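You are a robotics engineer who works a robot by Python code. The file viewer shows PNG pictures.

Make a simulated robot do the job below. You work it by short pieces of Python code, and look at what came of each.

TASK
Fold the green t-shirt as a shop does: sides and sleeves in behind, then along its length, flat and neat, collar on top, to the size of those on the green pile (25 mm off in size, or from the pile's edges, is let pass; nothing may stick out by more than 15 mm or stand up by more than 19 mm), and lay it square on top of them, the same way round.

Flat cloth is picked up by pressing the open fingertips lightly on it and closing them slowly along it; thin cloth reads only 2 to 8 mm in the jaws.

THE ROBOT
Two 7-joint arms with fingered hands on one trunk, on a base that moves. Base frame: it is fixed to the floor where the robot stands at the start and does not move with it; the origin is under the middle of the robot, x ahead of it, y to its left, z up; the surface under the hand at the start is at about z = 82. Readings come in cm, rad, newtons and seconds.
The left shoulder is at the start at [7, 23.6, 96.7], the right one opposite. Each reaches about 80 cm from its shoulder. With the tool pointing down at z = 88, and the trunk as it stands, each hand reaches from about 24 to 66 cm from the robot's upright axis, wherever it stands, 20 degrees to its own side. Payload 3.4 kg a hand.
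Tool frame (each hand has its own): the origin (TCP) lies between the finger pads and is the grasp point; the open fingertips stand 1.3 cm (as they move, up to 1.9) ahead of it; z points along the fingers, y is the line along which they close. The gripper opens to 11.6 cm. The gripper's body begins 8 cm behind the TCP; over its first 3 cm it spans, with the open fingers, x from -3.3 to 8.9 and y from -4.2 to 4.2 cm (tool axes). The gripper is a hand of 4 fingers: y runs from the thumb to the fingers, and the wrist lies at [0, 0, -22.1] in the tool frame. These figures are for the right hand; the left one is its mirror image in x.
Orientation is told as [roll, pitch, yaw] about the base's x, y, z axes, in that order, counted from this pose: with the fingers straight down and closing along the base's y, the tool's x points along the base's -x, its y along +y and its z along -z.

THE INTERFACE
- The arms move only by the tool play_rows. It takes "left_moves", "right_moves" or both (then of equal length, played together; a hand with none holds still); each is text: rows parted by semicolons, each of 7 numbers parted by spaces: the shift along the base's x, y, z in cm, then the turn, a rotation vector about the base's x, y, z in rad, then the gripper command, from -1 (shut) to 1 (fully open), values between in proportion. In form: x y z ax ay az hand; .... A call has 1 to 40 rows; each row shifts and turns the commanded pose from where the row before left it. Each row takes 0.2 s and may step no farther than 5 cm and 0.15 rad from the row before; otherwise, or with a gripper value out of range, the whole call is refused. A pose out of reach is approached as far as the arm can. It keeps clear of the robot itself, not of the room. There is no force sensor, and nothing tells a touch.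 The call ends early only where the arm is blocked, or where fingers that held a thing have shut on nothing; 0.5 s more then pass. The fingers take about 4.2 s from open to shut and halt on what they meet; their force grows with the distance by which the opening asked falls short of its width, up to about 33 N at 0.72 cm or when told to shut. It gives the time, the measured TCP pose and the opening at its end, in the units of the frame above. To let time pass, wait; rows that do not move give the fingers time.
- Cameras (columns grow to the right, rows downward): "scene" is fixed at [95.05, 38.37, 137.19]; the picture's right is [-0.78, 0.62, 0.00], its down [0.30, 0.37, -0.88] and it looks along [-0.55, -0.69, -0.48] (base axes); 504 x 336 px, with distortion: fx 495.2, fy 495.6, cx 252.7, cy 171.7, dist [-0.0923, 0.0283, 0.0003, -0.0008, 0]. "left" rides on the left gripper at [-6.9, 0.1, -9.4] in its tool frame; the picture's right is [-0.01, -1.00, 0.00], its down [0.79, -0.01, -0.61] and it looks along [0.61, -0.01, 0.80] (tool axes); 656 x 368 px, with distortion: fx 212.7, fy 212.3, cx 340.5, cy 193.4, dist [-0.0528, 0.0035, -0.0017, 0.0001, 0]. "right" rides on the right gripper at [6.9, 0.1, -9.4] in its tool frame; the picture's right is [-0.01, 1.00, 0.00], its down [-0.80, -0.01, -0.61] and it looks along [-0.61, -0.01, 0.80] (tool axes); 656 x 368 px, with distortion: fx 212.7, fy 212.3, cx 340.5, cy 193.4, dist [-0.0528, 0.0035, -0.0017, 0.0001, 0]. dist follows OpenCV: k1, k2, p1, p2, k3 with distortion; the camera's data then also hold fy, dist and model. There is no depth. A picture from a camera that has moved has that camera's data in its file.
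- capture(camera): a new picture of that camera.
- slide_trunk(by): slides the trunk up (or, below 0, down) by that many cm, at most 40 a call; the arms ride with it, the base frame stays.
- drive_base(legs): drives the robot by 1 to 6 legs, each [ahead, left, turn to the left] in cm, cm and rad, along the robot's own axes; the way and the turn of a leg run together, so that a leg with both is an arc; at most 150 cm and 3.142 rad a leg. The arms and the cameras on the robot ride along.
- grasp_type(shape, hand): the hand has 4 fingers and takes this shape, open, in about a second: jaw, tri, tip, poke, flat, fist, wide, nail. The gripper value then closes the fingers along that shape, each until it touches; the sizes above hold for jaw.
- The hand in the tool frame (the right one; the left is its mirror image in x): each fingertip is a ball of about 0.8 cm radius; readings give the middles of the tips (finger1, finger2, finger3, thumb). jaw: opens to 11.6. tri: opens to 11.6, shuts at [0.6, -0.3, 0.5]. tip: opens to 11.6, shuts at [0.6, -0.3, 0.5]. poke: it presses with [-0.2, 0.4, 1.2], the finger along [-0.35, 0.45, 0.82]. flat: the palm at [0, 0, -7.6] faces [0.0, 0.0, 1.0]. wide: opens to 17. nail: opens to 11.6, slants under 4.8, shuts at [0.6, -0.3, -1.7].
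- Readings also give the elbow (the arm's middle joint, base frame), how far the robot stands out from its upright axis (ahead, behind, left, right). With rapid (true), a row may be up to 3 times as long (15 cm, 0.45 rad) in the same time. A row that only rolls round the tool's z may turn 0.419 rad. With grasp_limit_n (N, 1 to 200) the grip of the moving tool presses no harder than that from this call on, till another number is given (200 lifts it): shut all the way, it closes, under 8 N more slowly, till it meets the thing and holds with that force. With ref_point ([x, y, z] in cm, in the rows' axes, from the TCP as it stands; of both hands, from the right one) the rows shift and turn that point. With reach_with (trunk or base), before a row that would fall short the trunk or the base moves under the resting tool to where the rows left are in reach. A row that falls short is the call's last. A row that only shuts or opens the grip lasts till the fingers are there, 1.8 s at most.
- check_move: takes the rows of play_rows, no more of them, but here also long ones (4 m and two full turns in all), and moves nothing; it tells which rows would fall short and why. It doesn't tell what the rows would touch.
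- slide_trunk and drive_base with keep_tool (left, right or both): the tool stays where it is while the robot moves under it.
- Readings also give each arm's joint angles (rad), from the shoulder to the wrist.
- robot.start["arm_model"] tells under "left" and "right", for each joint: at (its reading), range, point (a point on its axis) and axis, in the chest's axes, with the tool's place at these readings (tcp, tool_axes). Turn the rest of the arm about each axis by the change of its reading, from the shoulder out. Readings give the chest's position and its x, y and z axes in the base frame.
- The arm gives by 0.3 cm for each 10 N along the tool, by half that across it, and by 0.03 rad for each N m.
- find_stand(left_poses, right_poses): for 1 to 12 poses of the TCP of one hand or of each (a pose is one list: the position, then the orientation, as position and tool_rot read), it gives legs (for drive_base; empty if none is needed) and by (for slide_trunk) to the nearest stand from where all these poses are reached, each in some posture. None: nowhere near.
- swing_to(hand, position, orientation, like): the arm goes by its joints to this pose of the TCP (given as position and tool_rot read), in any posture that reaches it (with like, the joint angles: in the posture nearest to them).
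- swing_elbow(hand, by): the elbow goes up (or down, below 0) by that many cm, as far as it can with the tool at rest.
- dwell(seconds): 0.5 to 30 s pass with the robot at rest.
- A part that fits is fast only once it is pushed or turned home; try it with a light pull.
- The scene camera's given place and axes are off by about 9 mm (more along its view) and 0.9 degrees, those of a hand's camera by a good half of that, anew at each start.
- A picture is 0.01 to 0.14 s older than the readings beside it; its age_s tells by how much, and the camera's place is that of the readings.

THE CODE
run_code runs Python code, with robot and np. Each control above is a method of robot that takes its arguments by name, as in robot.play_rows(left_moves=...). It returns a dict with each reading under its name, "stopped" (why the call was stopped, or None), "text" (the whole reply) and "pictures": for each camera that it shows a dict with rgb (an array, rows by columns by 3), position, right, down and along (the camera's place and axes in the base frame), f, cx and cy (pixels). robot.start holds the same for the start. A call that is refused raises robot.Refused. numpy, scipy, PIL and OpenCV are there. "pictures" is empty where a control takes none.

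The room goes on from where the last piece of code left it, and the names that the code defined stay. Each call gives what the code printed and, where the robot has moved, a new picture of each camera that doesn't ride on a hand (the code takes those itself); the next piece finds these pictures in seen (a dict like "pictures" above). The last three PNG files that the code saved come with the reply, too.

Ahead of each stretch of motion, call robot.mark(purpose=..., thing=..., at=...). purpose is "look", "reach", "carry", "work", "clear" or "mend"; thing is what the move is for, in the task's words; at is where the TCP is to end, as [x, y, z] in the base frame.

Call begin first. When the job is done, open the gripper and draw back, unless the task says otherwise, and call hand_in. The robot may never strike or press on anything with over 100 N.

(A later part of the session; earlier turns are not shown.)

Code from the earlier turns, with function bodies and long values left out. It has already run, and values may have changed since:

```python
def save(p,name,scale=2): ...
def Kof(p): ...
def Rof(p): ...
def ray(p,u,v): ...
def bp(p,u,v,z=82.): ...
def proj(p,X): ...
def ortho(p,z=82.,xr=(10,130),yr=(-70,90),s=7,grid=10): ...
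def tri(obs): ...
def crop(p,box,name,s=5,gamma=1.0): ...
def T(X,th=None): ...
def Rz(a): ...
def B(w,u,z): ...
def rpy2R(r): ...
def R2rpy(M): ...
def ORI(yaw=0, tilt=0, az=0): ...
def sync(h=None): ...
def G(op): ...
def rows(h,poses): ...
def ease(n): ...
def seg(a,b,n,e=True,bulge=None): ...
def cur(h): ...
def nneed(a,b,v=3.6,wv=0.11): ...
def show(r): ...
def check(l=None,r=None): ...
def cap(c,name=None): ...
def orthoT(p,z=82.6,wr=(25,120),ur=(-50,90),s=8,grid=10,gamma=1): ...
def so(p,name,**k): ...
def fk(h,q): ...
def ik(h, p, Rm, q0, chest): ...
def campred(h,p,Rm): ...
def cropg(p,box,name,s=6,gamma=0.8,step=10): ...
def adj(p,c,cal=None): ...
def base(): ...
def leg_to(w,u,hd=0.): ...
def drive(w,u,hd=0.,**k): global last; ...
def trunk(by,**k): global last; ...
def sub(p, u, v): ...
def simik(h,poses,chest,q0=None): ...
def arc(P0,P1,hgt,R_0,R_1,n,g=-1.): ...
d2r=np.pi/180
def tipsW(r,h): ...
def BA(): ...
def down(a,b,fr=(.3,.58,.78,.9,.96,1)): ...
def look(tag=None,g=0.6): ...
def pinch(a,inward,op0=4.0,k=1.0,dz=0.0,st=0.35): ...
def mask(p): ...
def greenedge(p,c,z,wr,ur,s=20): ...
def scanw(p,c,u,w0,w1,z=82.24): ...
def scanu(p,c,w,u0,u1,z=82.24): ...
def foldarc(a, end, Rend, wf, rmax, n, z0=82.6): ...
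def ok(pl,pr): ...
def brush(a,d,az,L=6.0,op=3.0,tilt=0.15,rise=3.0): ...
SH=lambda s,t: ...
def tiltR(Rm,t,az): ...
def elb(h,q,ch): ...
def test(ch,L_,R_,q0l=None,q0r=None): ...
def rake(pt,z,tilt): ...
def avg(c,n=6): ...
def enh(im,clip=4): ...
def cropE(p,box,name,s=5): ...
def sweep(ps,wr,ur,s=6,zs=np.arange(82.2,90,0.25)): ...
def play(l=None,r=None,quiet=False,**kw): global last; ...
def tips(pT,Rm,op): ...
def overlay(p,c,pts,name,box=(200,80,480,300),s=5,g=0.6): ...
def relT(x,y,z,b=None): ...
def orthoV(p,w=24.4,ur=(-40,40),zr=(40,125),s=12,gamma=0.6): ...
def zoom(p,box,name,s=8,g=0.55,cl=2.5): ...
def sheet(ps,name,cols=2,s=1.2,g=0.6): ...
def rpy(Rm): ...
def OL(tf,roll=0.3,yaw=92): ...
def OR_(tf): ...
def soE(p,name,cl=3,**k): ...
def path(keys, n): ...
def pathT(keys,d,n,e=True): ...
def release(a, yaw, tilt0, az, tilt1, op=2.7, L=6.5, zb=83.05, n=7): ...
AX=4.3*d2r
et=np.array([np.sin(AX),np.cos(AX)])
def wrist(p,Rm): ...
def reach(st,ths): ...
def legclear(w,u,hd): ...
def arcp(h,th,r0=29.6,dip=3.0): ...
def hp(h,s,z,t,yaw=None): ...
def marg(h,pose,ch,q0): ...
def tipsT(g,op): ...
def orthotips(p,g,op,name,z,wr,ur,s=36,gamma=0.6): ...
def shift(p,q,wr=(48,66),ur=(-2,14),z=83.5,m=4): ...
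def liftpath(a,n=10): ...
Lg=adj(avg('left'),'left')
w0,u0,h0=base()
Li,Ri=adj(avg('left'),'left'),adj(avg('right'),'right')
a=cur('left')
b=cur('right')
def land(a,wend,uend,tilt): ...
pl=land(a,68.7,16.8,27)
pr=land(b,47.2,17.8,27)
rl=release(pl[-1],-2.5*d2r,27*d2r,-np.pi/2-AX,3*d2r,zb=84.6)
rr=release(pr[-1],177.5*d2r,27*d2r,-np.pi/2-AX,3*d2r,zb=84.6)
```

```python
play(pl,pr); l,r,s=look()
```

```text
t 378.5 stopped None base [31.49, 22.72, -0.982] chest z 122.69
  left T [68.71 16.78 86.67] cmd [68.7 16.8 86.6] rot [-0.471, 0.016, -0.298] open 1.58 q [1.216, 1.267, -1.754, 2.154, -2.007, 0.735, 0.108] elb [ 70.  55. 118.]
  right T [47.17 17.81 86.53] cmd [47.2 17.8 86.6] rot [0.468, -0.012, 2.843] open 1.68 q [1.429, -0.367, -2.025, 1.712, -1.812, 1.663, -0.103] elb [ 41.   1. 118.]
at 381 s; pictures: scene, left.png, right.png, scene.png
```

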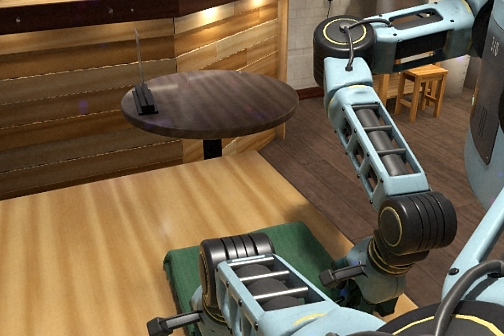

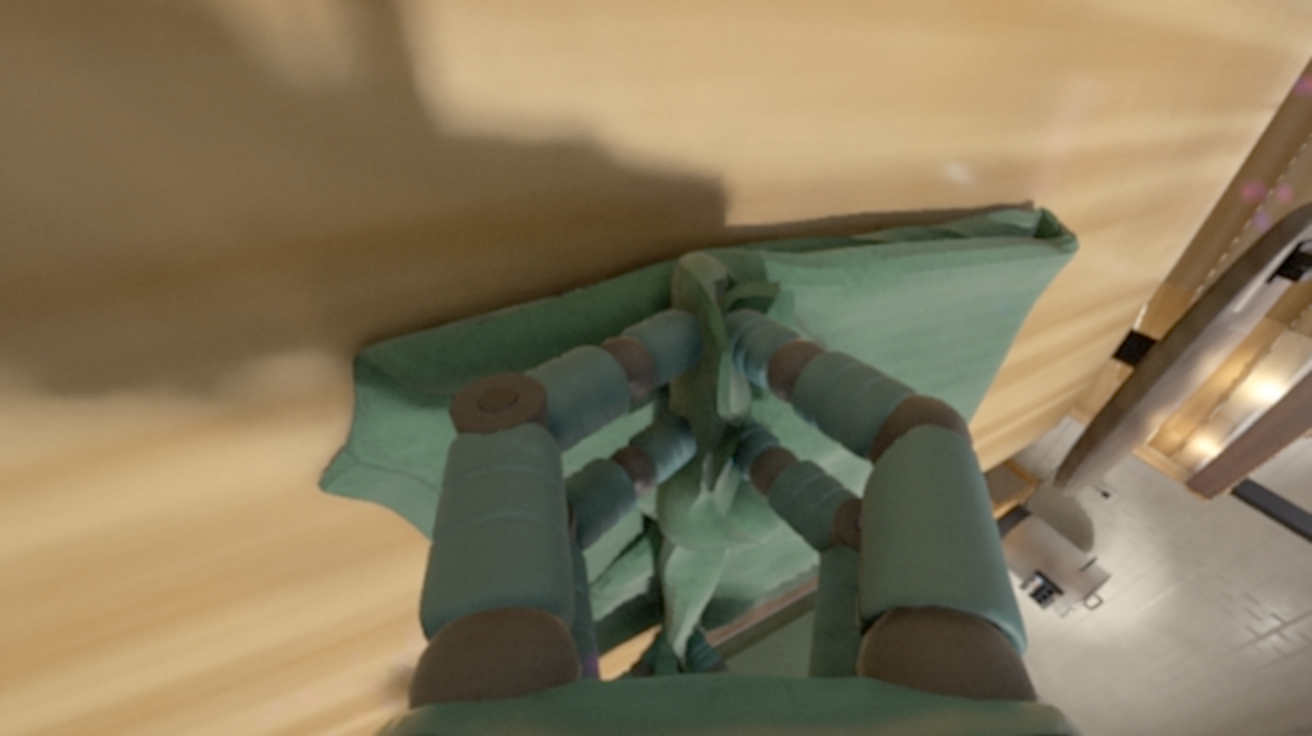

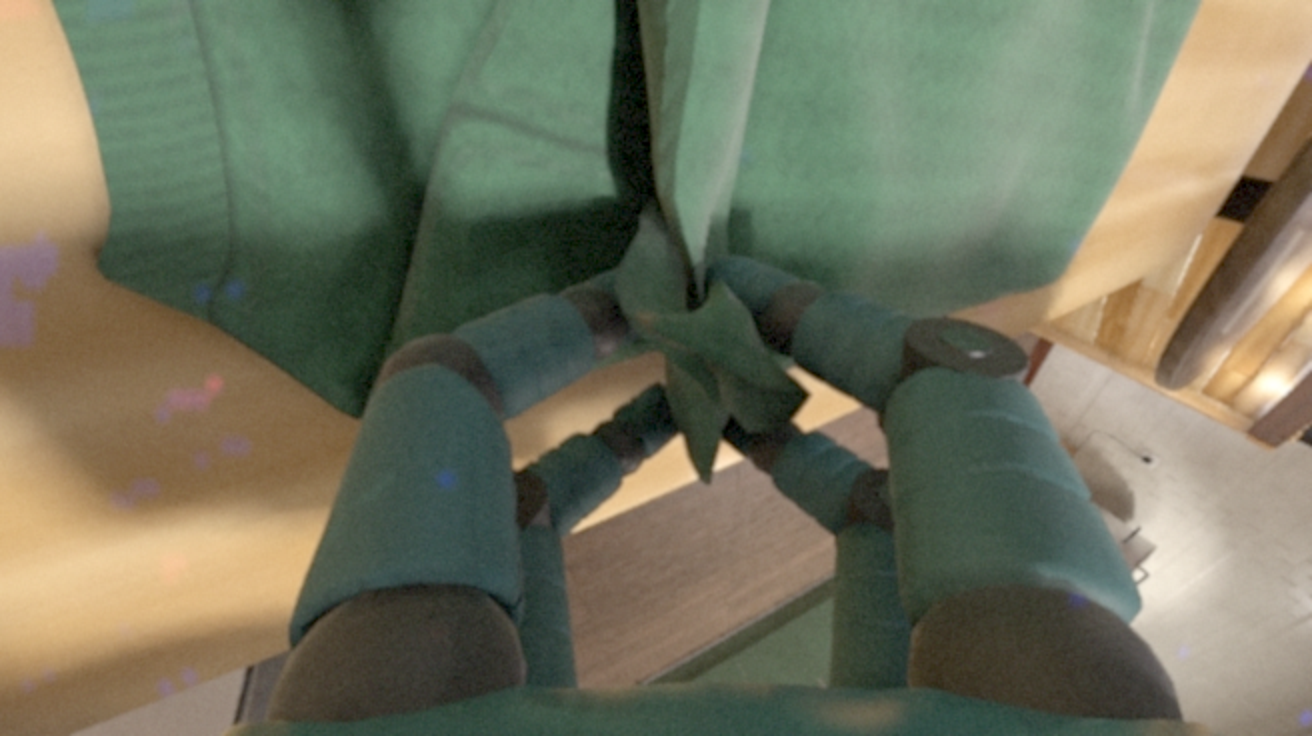

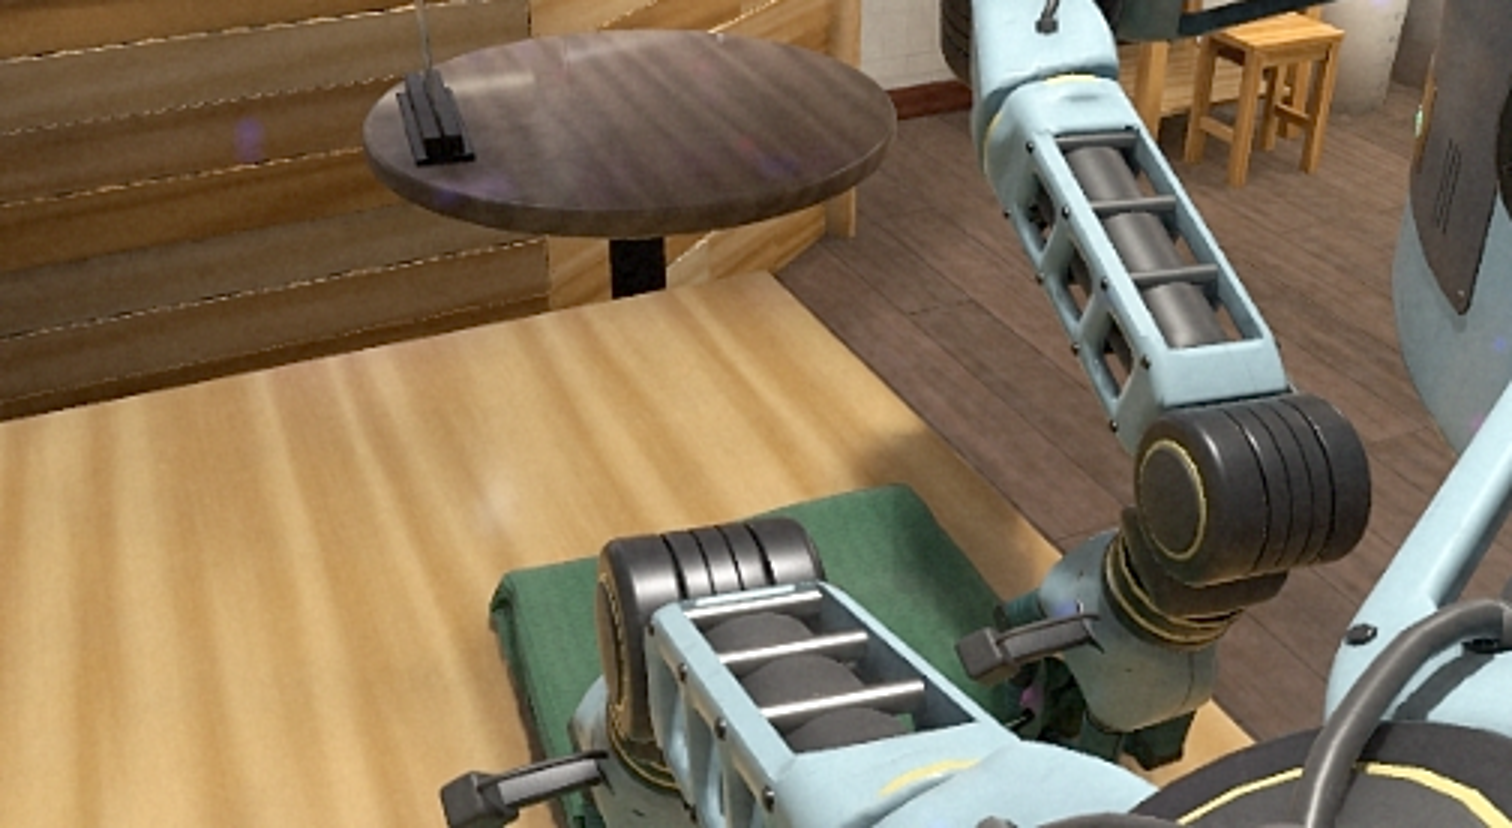

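```python
Lj,Rj,Sj=adj(avg('left'),'left'),adj(avg('right'),'right'),adj(avg('scene'),'scene')
so(Lj,'o1.png',z=83.2,wr=(38,78),ur=(-16,36),s=20,grid=5,gamma=0.6)
so(Rj,'o2.png',z=83.2,wr=(34,62),ur=(-16,36),s=20,grid=5,gamma=0.6)
so(Sj,'o3.png',z=83.2,wr=(36,78),ur=(-16,36),s=20,grid=5,gamma=0.6)
```

```text
at 383 s; pictures: o1.png, o2.png, o3.png
```

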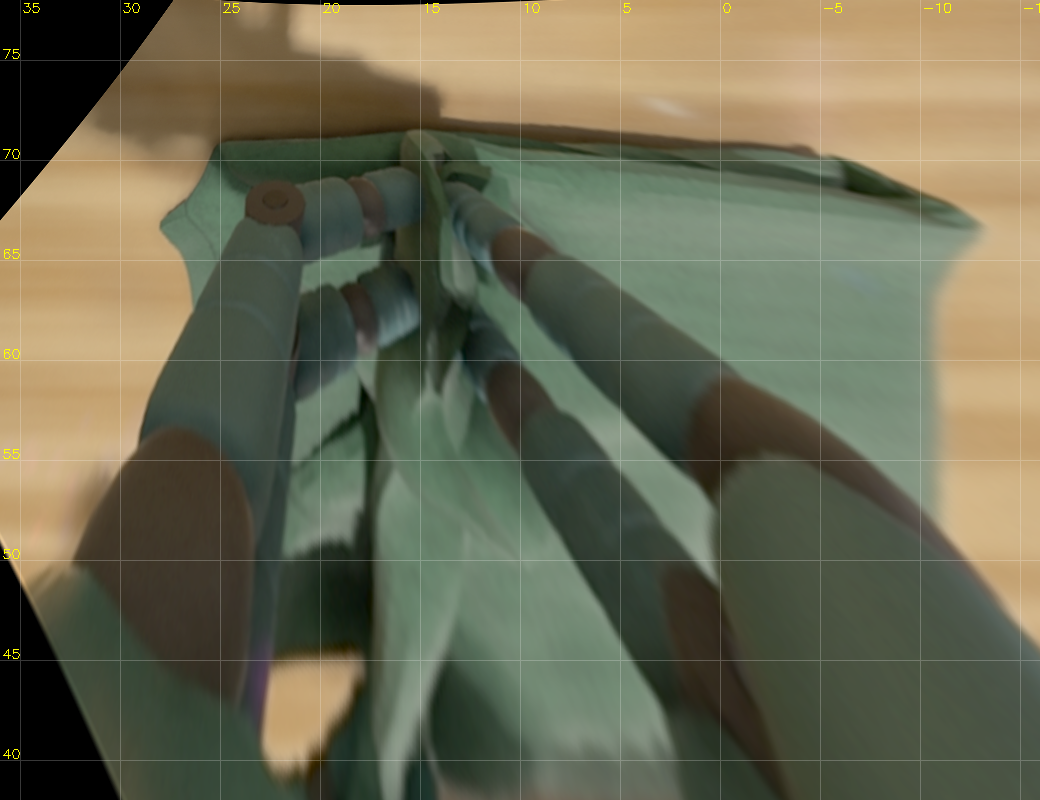

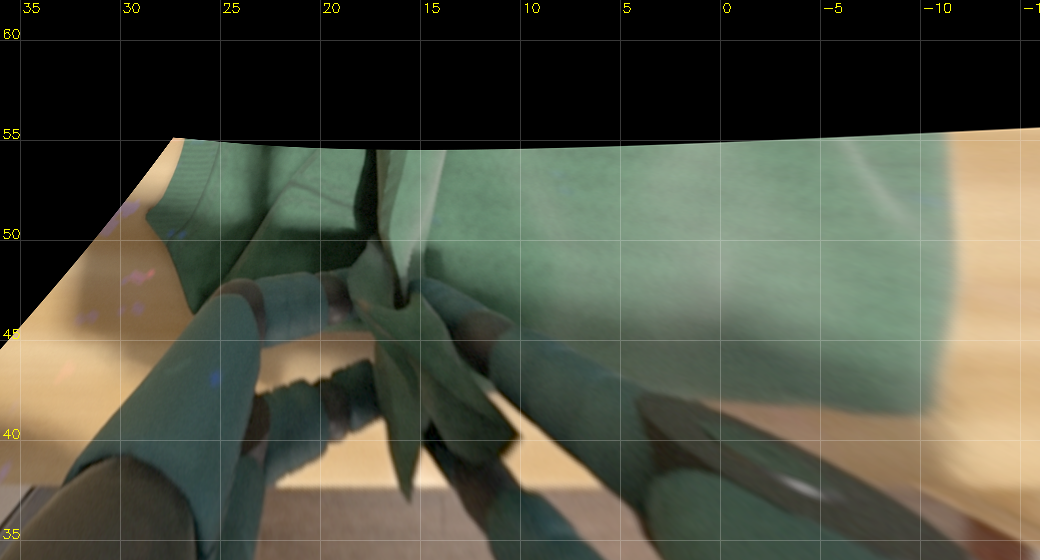

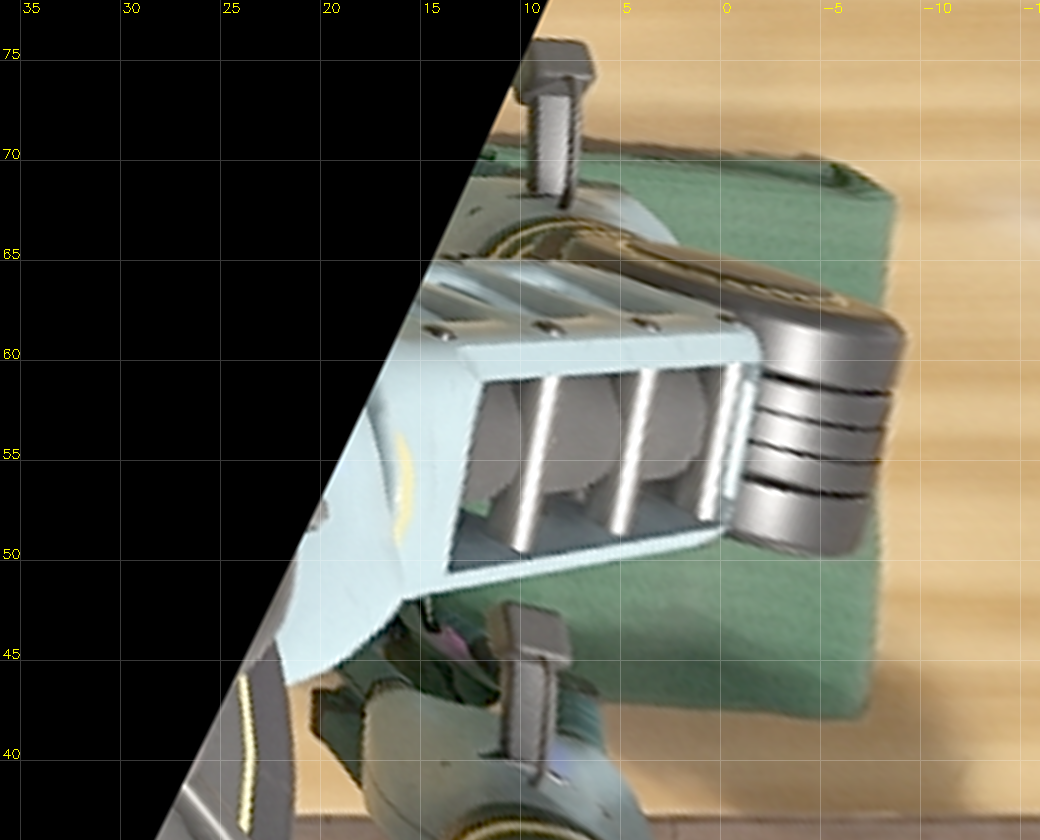

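```python
rl=release(cur('left'),-2.5*d2r,27*d2r,-np.pi/2-AX,2*d2r,L=7.0,zb=84.4); rr=release(cur('right'),177.5*d2r,27*d2r,-np.pi/2-AX,2*d2r,L=7.0,zb=84.4)
ok(rl,rr)
robot.mark(purpose='clear',thing='green t-shirt hem',at=[float(v) for v in rl[-1][0]])
play(rl,rr); l,r,s=look()
```

```text
t 387.2 stopped None base [31.49, 22.72, -0.982] chest z 122.66
  left T [69.36 25.58 90.79] cmd [69.36 25.58 90.77] rot [-0.035, 0.0, -0.295] open 2.62 q [1.41, 1.326, -1.749, 2.258, -1.824, 1.306, 0.082] elb [ 70.  56. 121.]
  right T [47.83 26.59 90.69] cmd [47.86 26.58 90.77] rot [0.04, -0.003, 2.845] open 2.64 q [1.398, -0.276, -1.805, 1.822, -1.784, 1.473, -0.126] elb [ 40.  -2. 118.]
at 387 s; pictures: scene, left.png, right.png, scene.png
```

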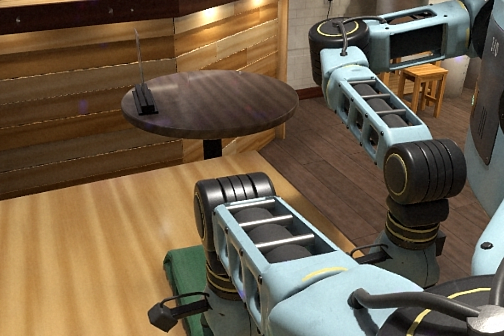

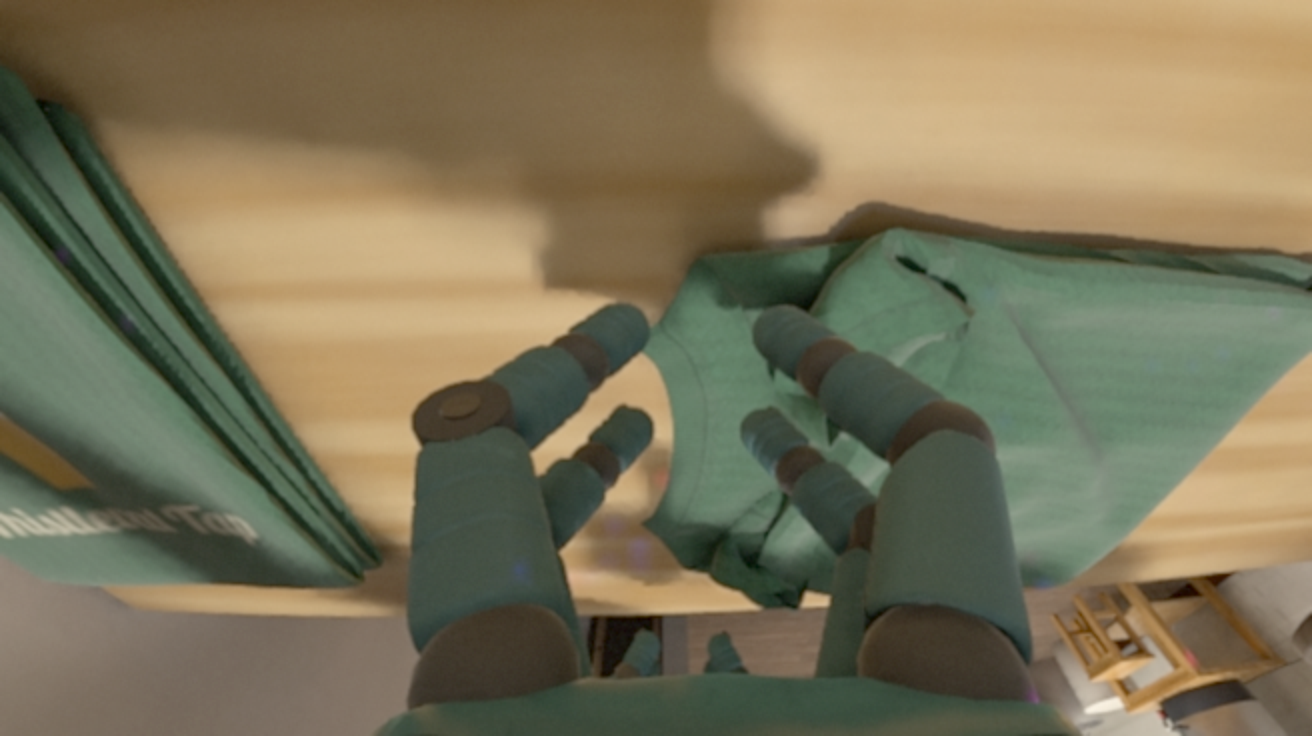

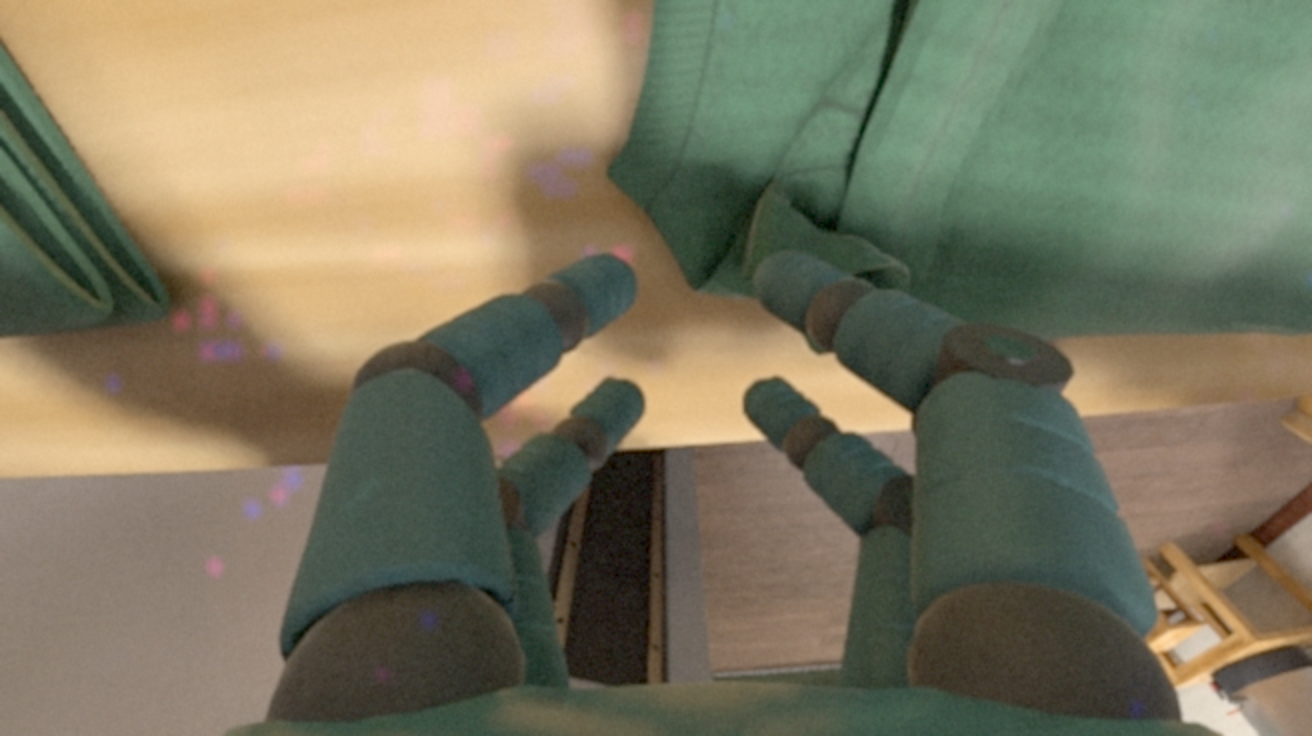

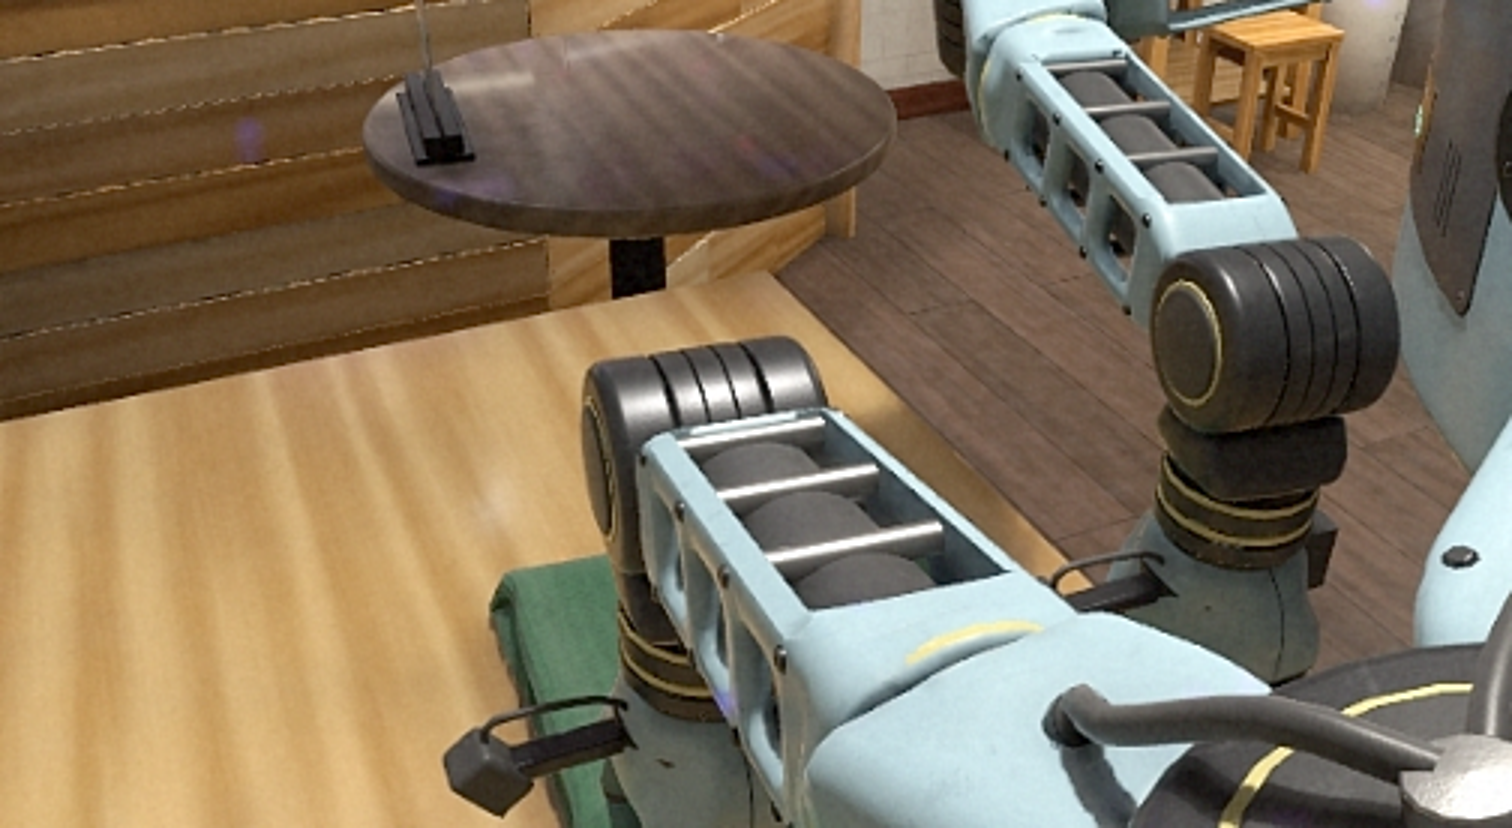

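```python
Lk,Rk=adj(avg('left'),'left'),adj(avg('right'),'right')
so(Lk,'o1.png',z=84.5,wr=(38,78),ur=(-12,36),s=22,grid=5,gamma=0.6)
zoom(Lk,(340,95,530,310),'z1.png',s=5)
zoom(Rk,(330,0,560,190),'z2.png',s=5)
```

```text
at 387 s; pictures: o1.png, z1.png, z2.png
```

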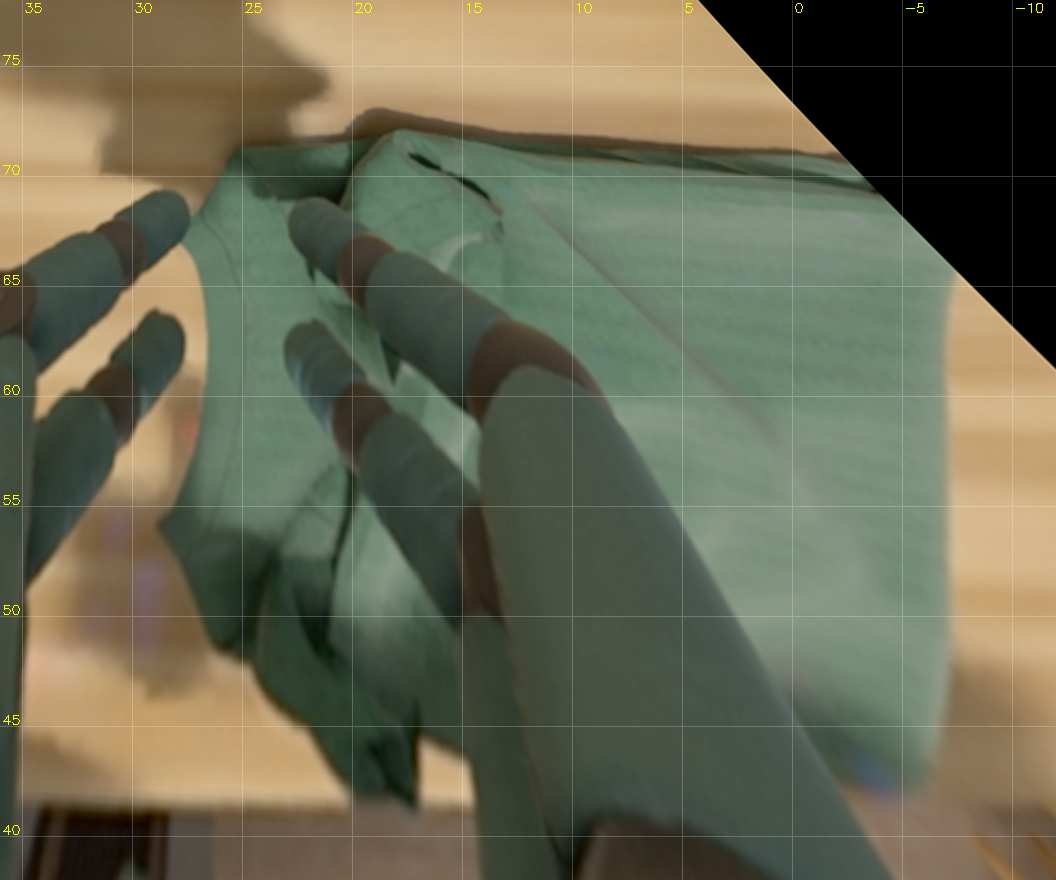

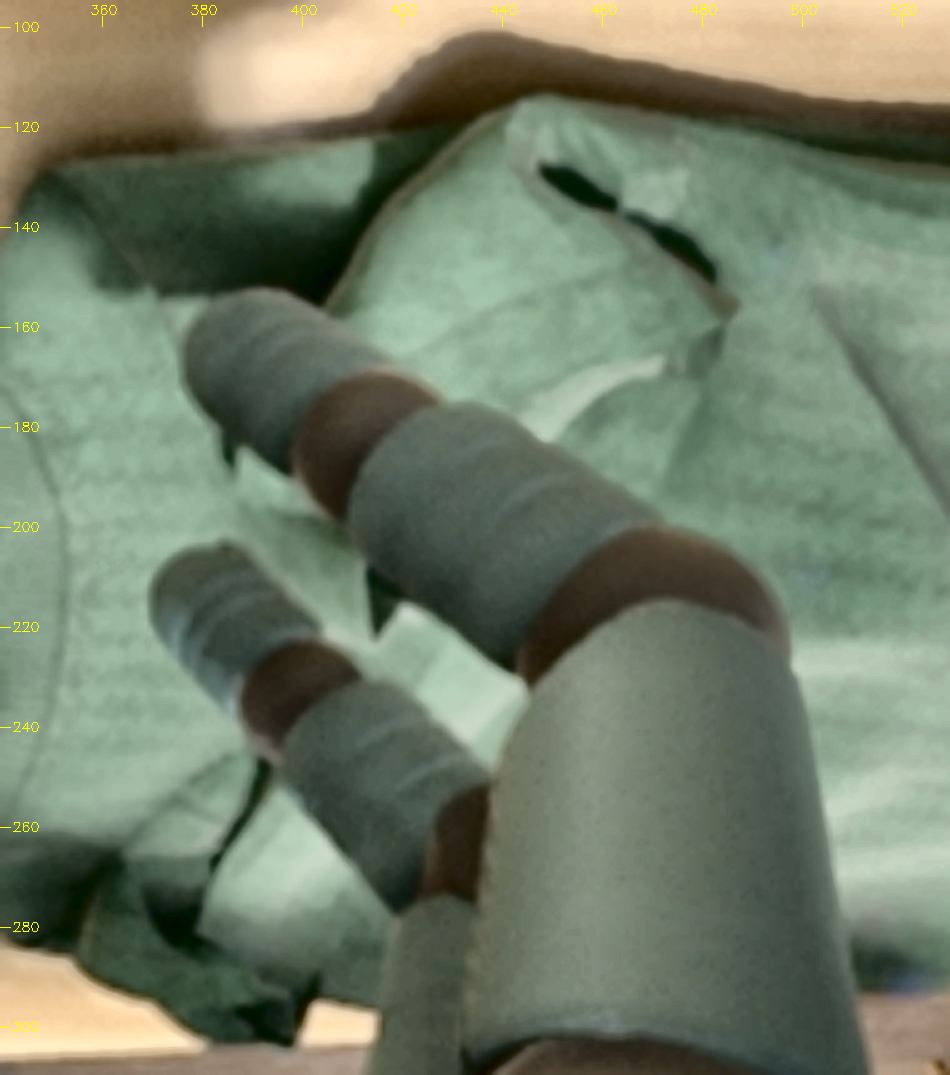

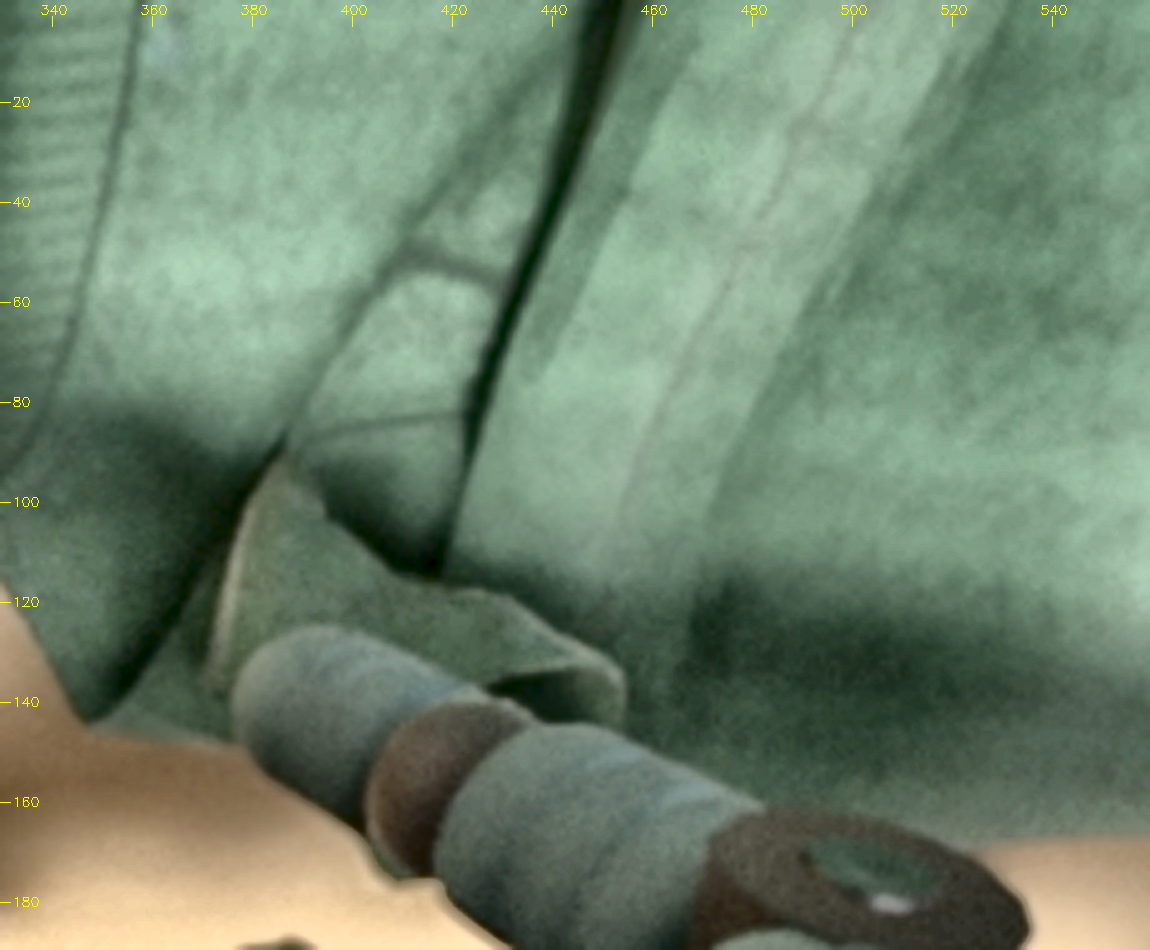

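```python
uL=(B(65.7,-4.9,91),ORI(-3*d2r),G(5.0)); uR=(B(46.7,-3.9,91),ORI(177*d2r),G(5.0))
a=cur('left'); b=cur('right')
pl=seg(a,uL,11,bulge=(0,0,3)); pr=seg(b,uR,11,bulge=(0,0,3))
dl=(uL[0]-[0,0,7.7],uL[1],uL[2]); dr=(uR[0]-[0,0,7.7],uR[1],uR[2])
ok(pl+down(uL,dl),pr+down(uR,dr))
robot.mark(purpose='reach',thing='folded green t-shirt',at=[float(v) for v in dl[0]])
play(pl,pr); l,r,s=look()
```

```text
t 390.8 stopped None base [31.49, 22.72, -0.982] chest z 122.64
  left T [65.62 -4.95 90.99] cmd [65.7 -4.9 91. ] rot [-0.002, -0.004, -0.302] open 4.88 q [1.419, 0.143, -1.648, 1.115, -1.67, 1.412, 0.096] elb [ 67.  25. 118.]
  right T [46.76 -3.89 90.99] cmd [46.7 -3.9 91. ] rot [0.003, -0.004, 2.838] open 4.85 q [1.508, 0.682, -1.81, 2.032, -1.745, 1.349, -0.874] elb [ 21. -19. 121.]
at 391 s; pictures: scene, left.png, right.png, scene.png
```

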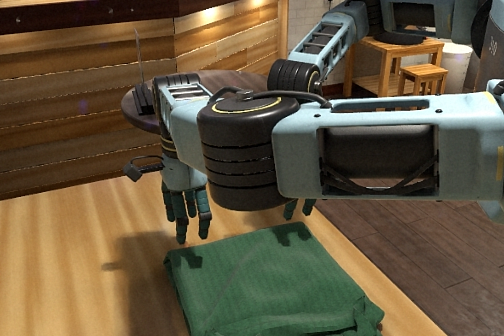

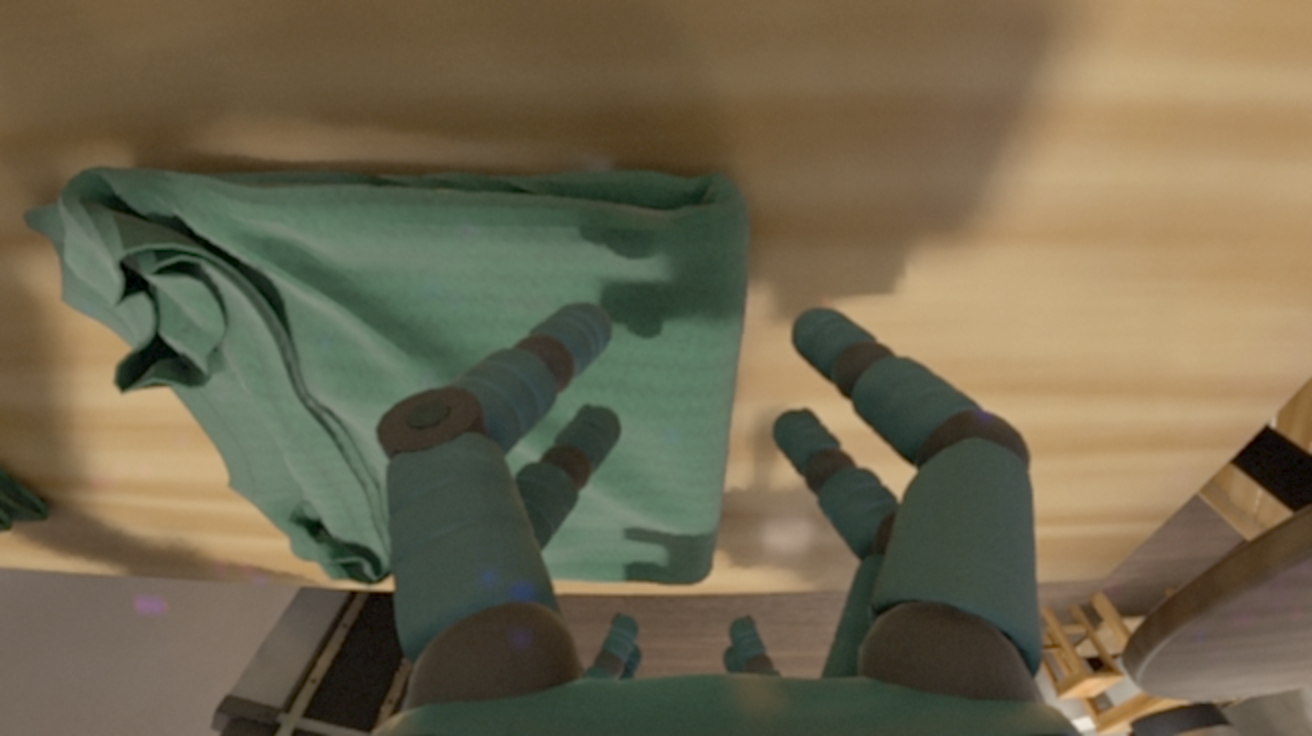

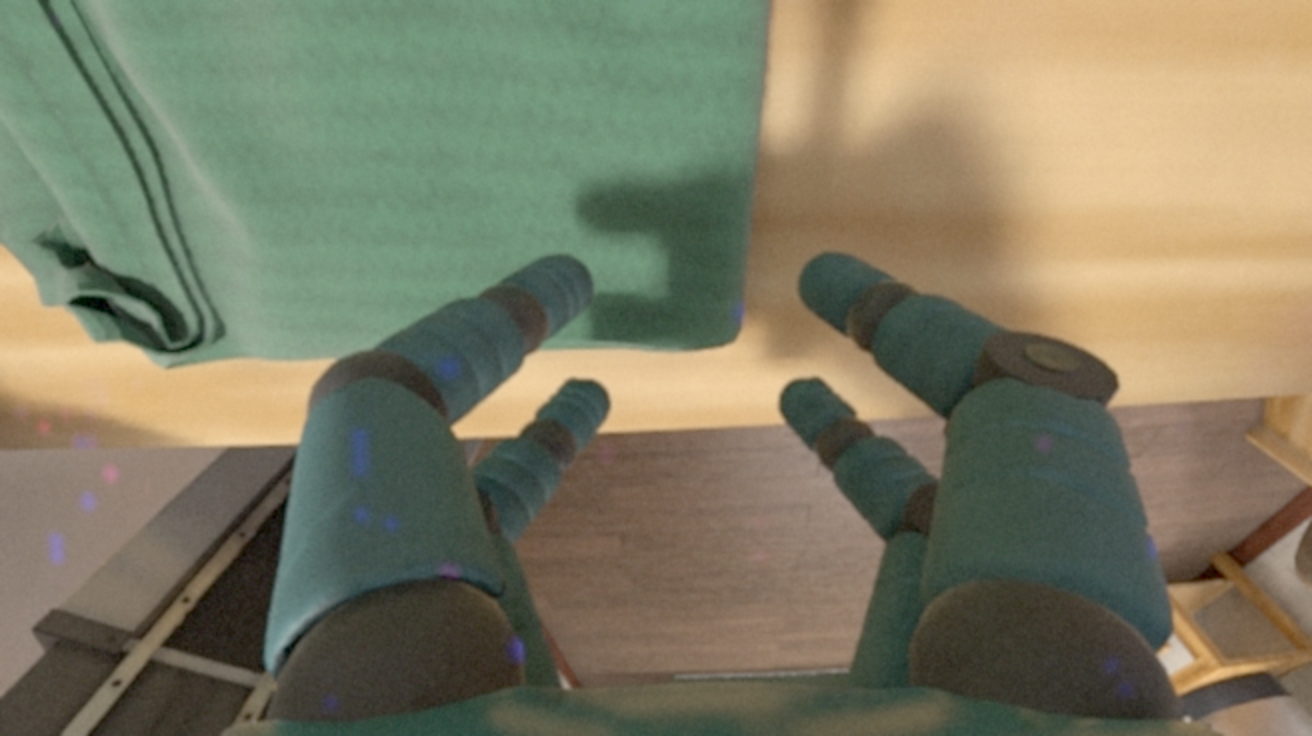

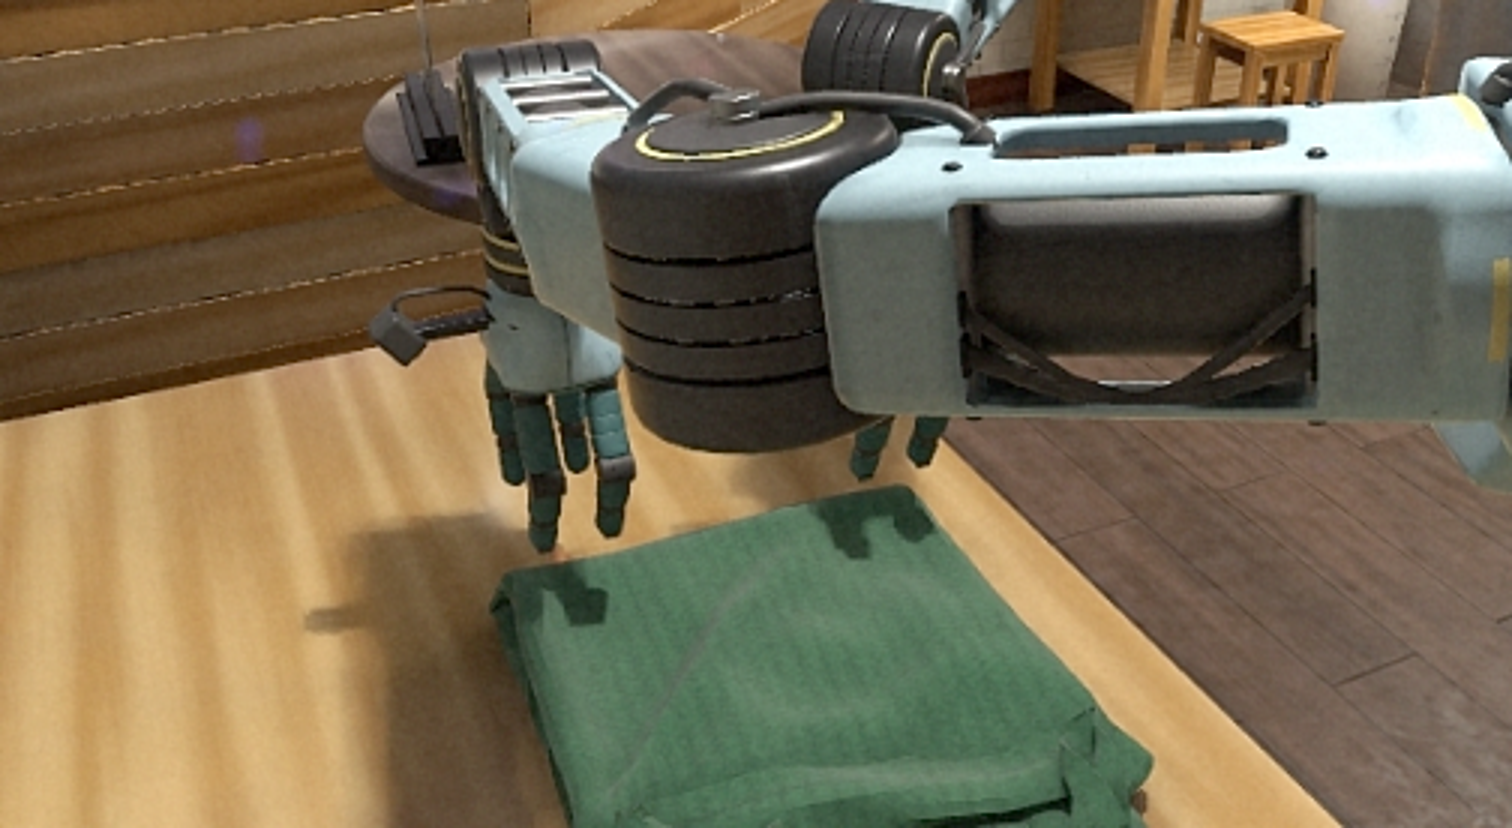

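```python
Lm,Rm_,Sm=adj(avg('left'),'left'),adj(avg('right'),'right'),adj(avg('scene'),'scene')
gL=(B(65.7,-4.9,83.35),uL[1],uL[2]); gR=(B(46.7,-3.9,83.35),uR[1],uR[2])
orthotips(Lm,gL,4.9,'o1.png',84.0,(38,76),(-12,32),s=24)
orthotips(Rm_,gR,4.9,'o2.png',84.0,(36,58),(-12,32),s=24)
zoom(Lm,(0,70,220,300),'z1.png',s=5)
```

```text
at 391 s; pictures: o1.png, o2.png, z1.png
```

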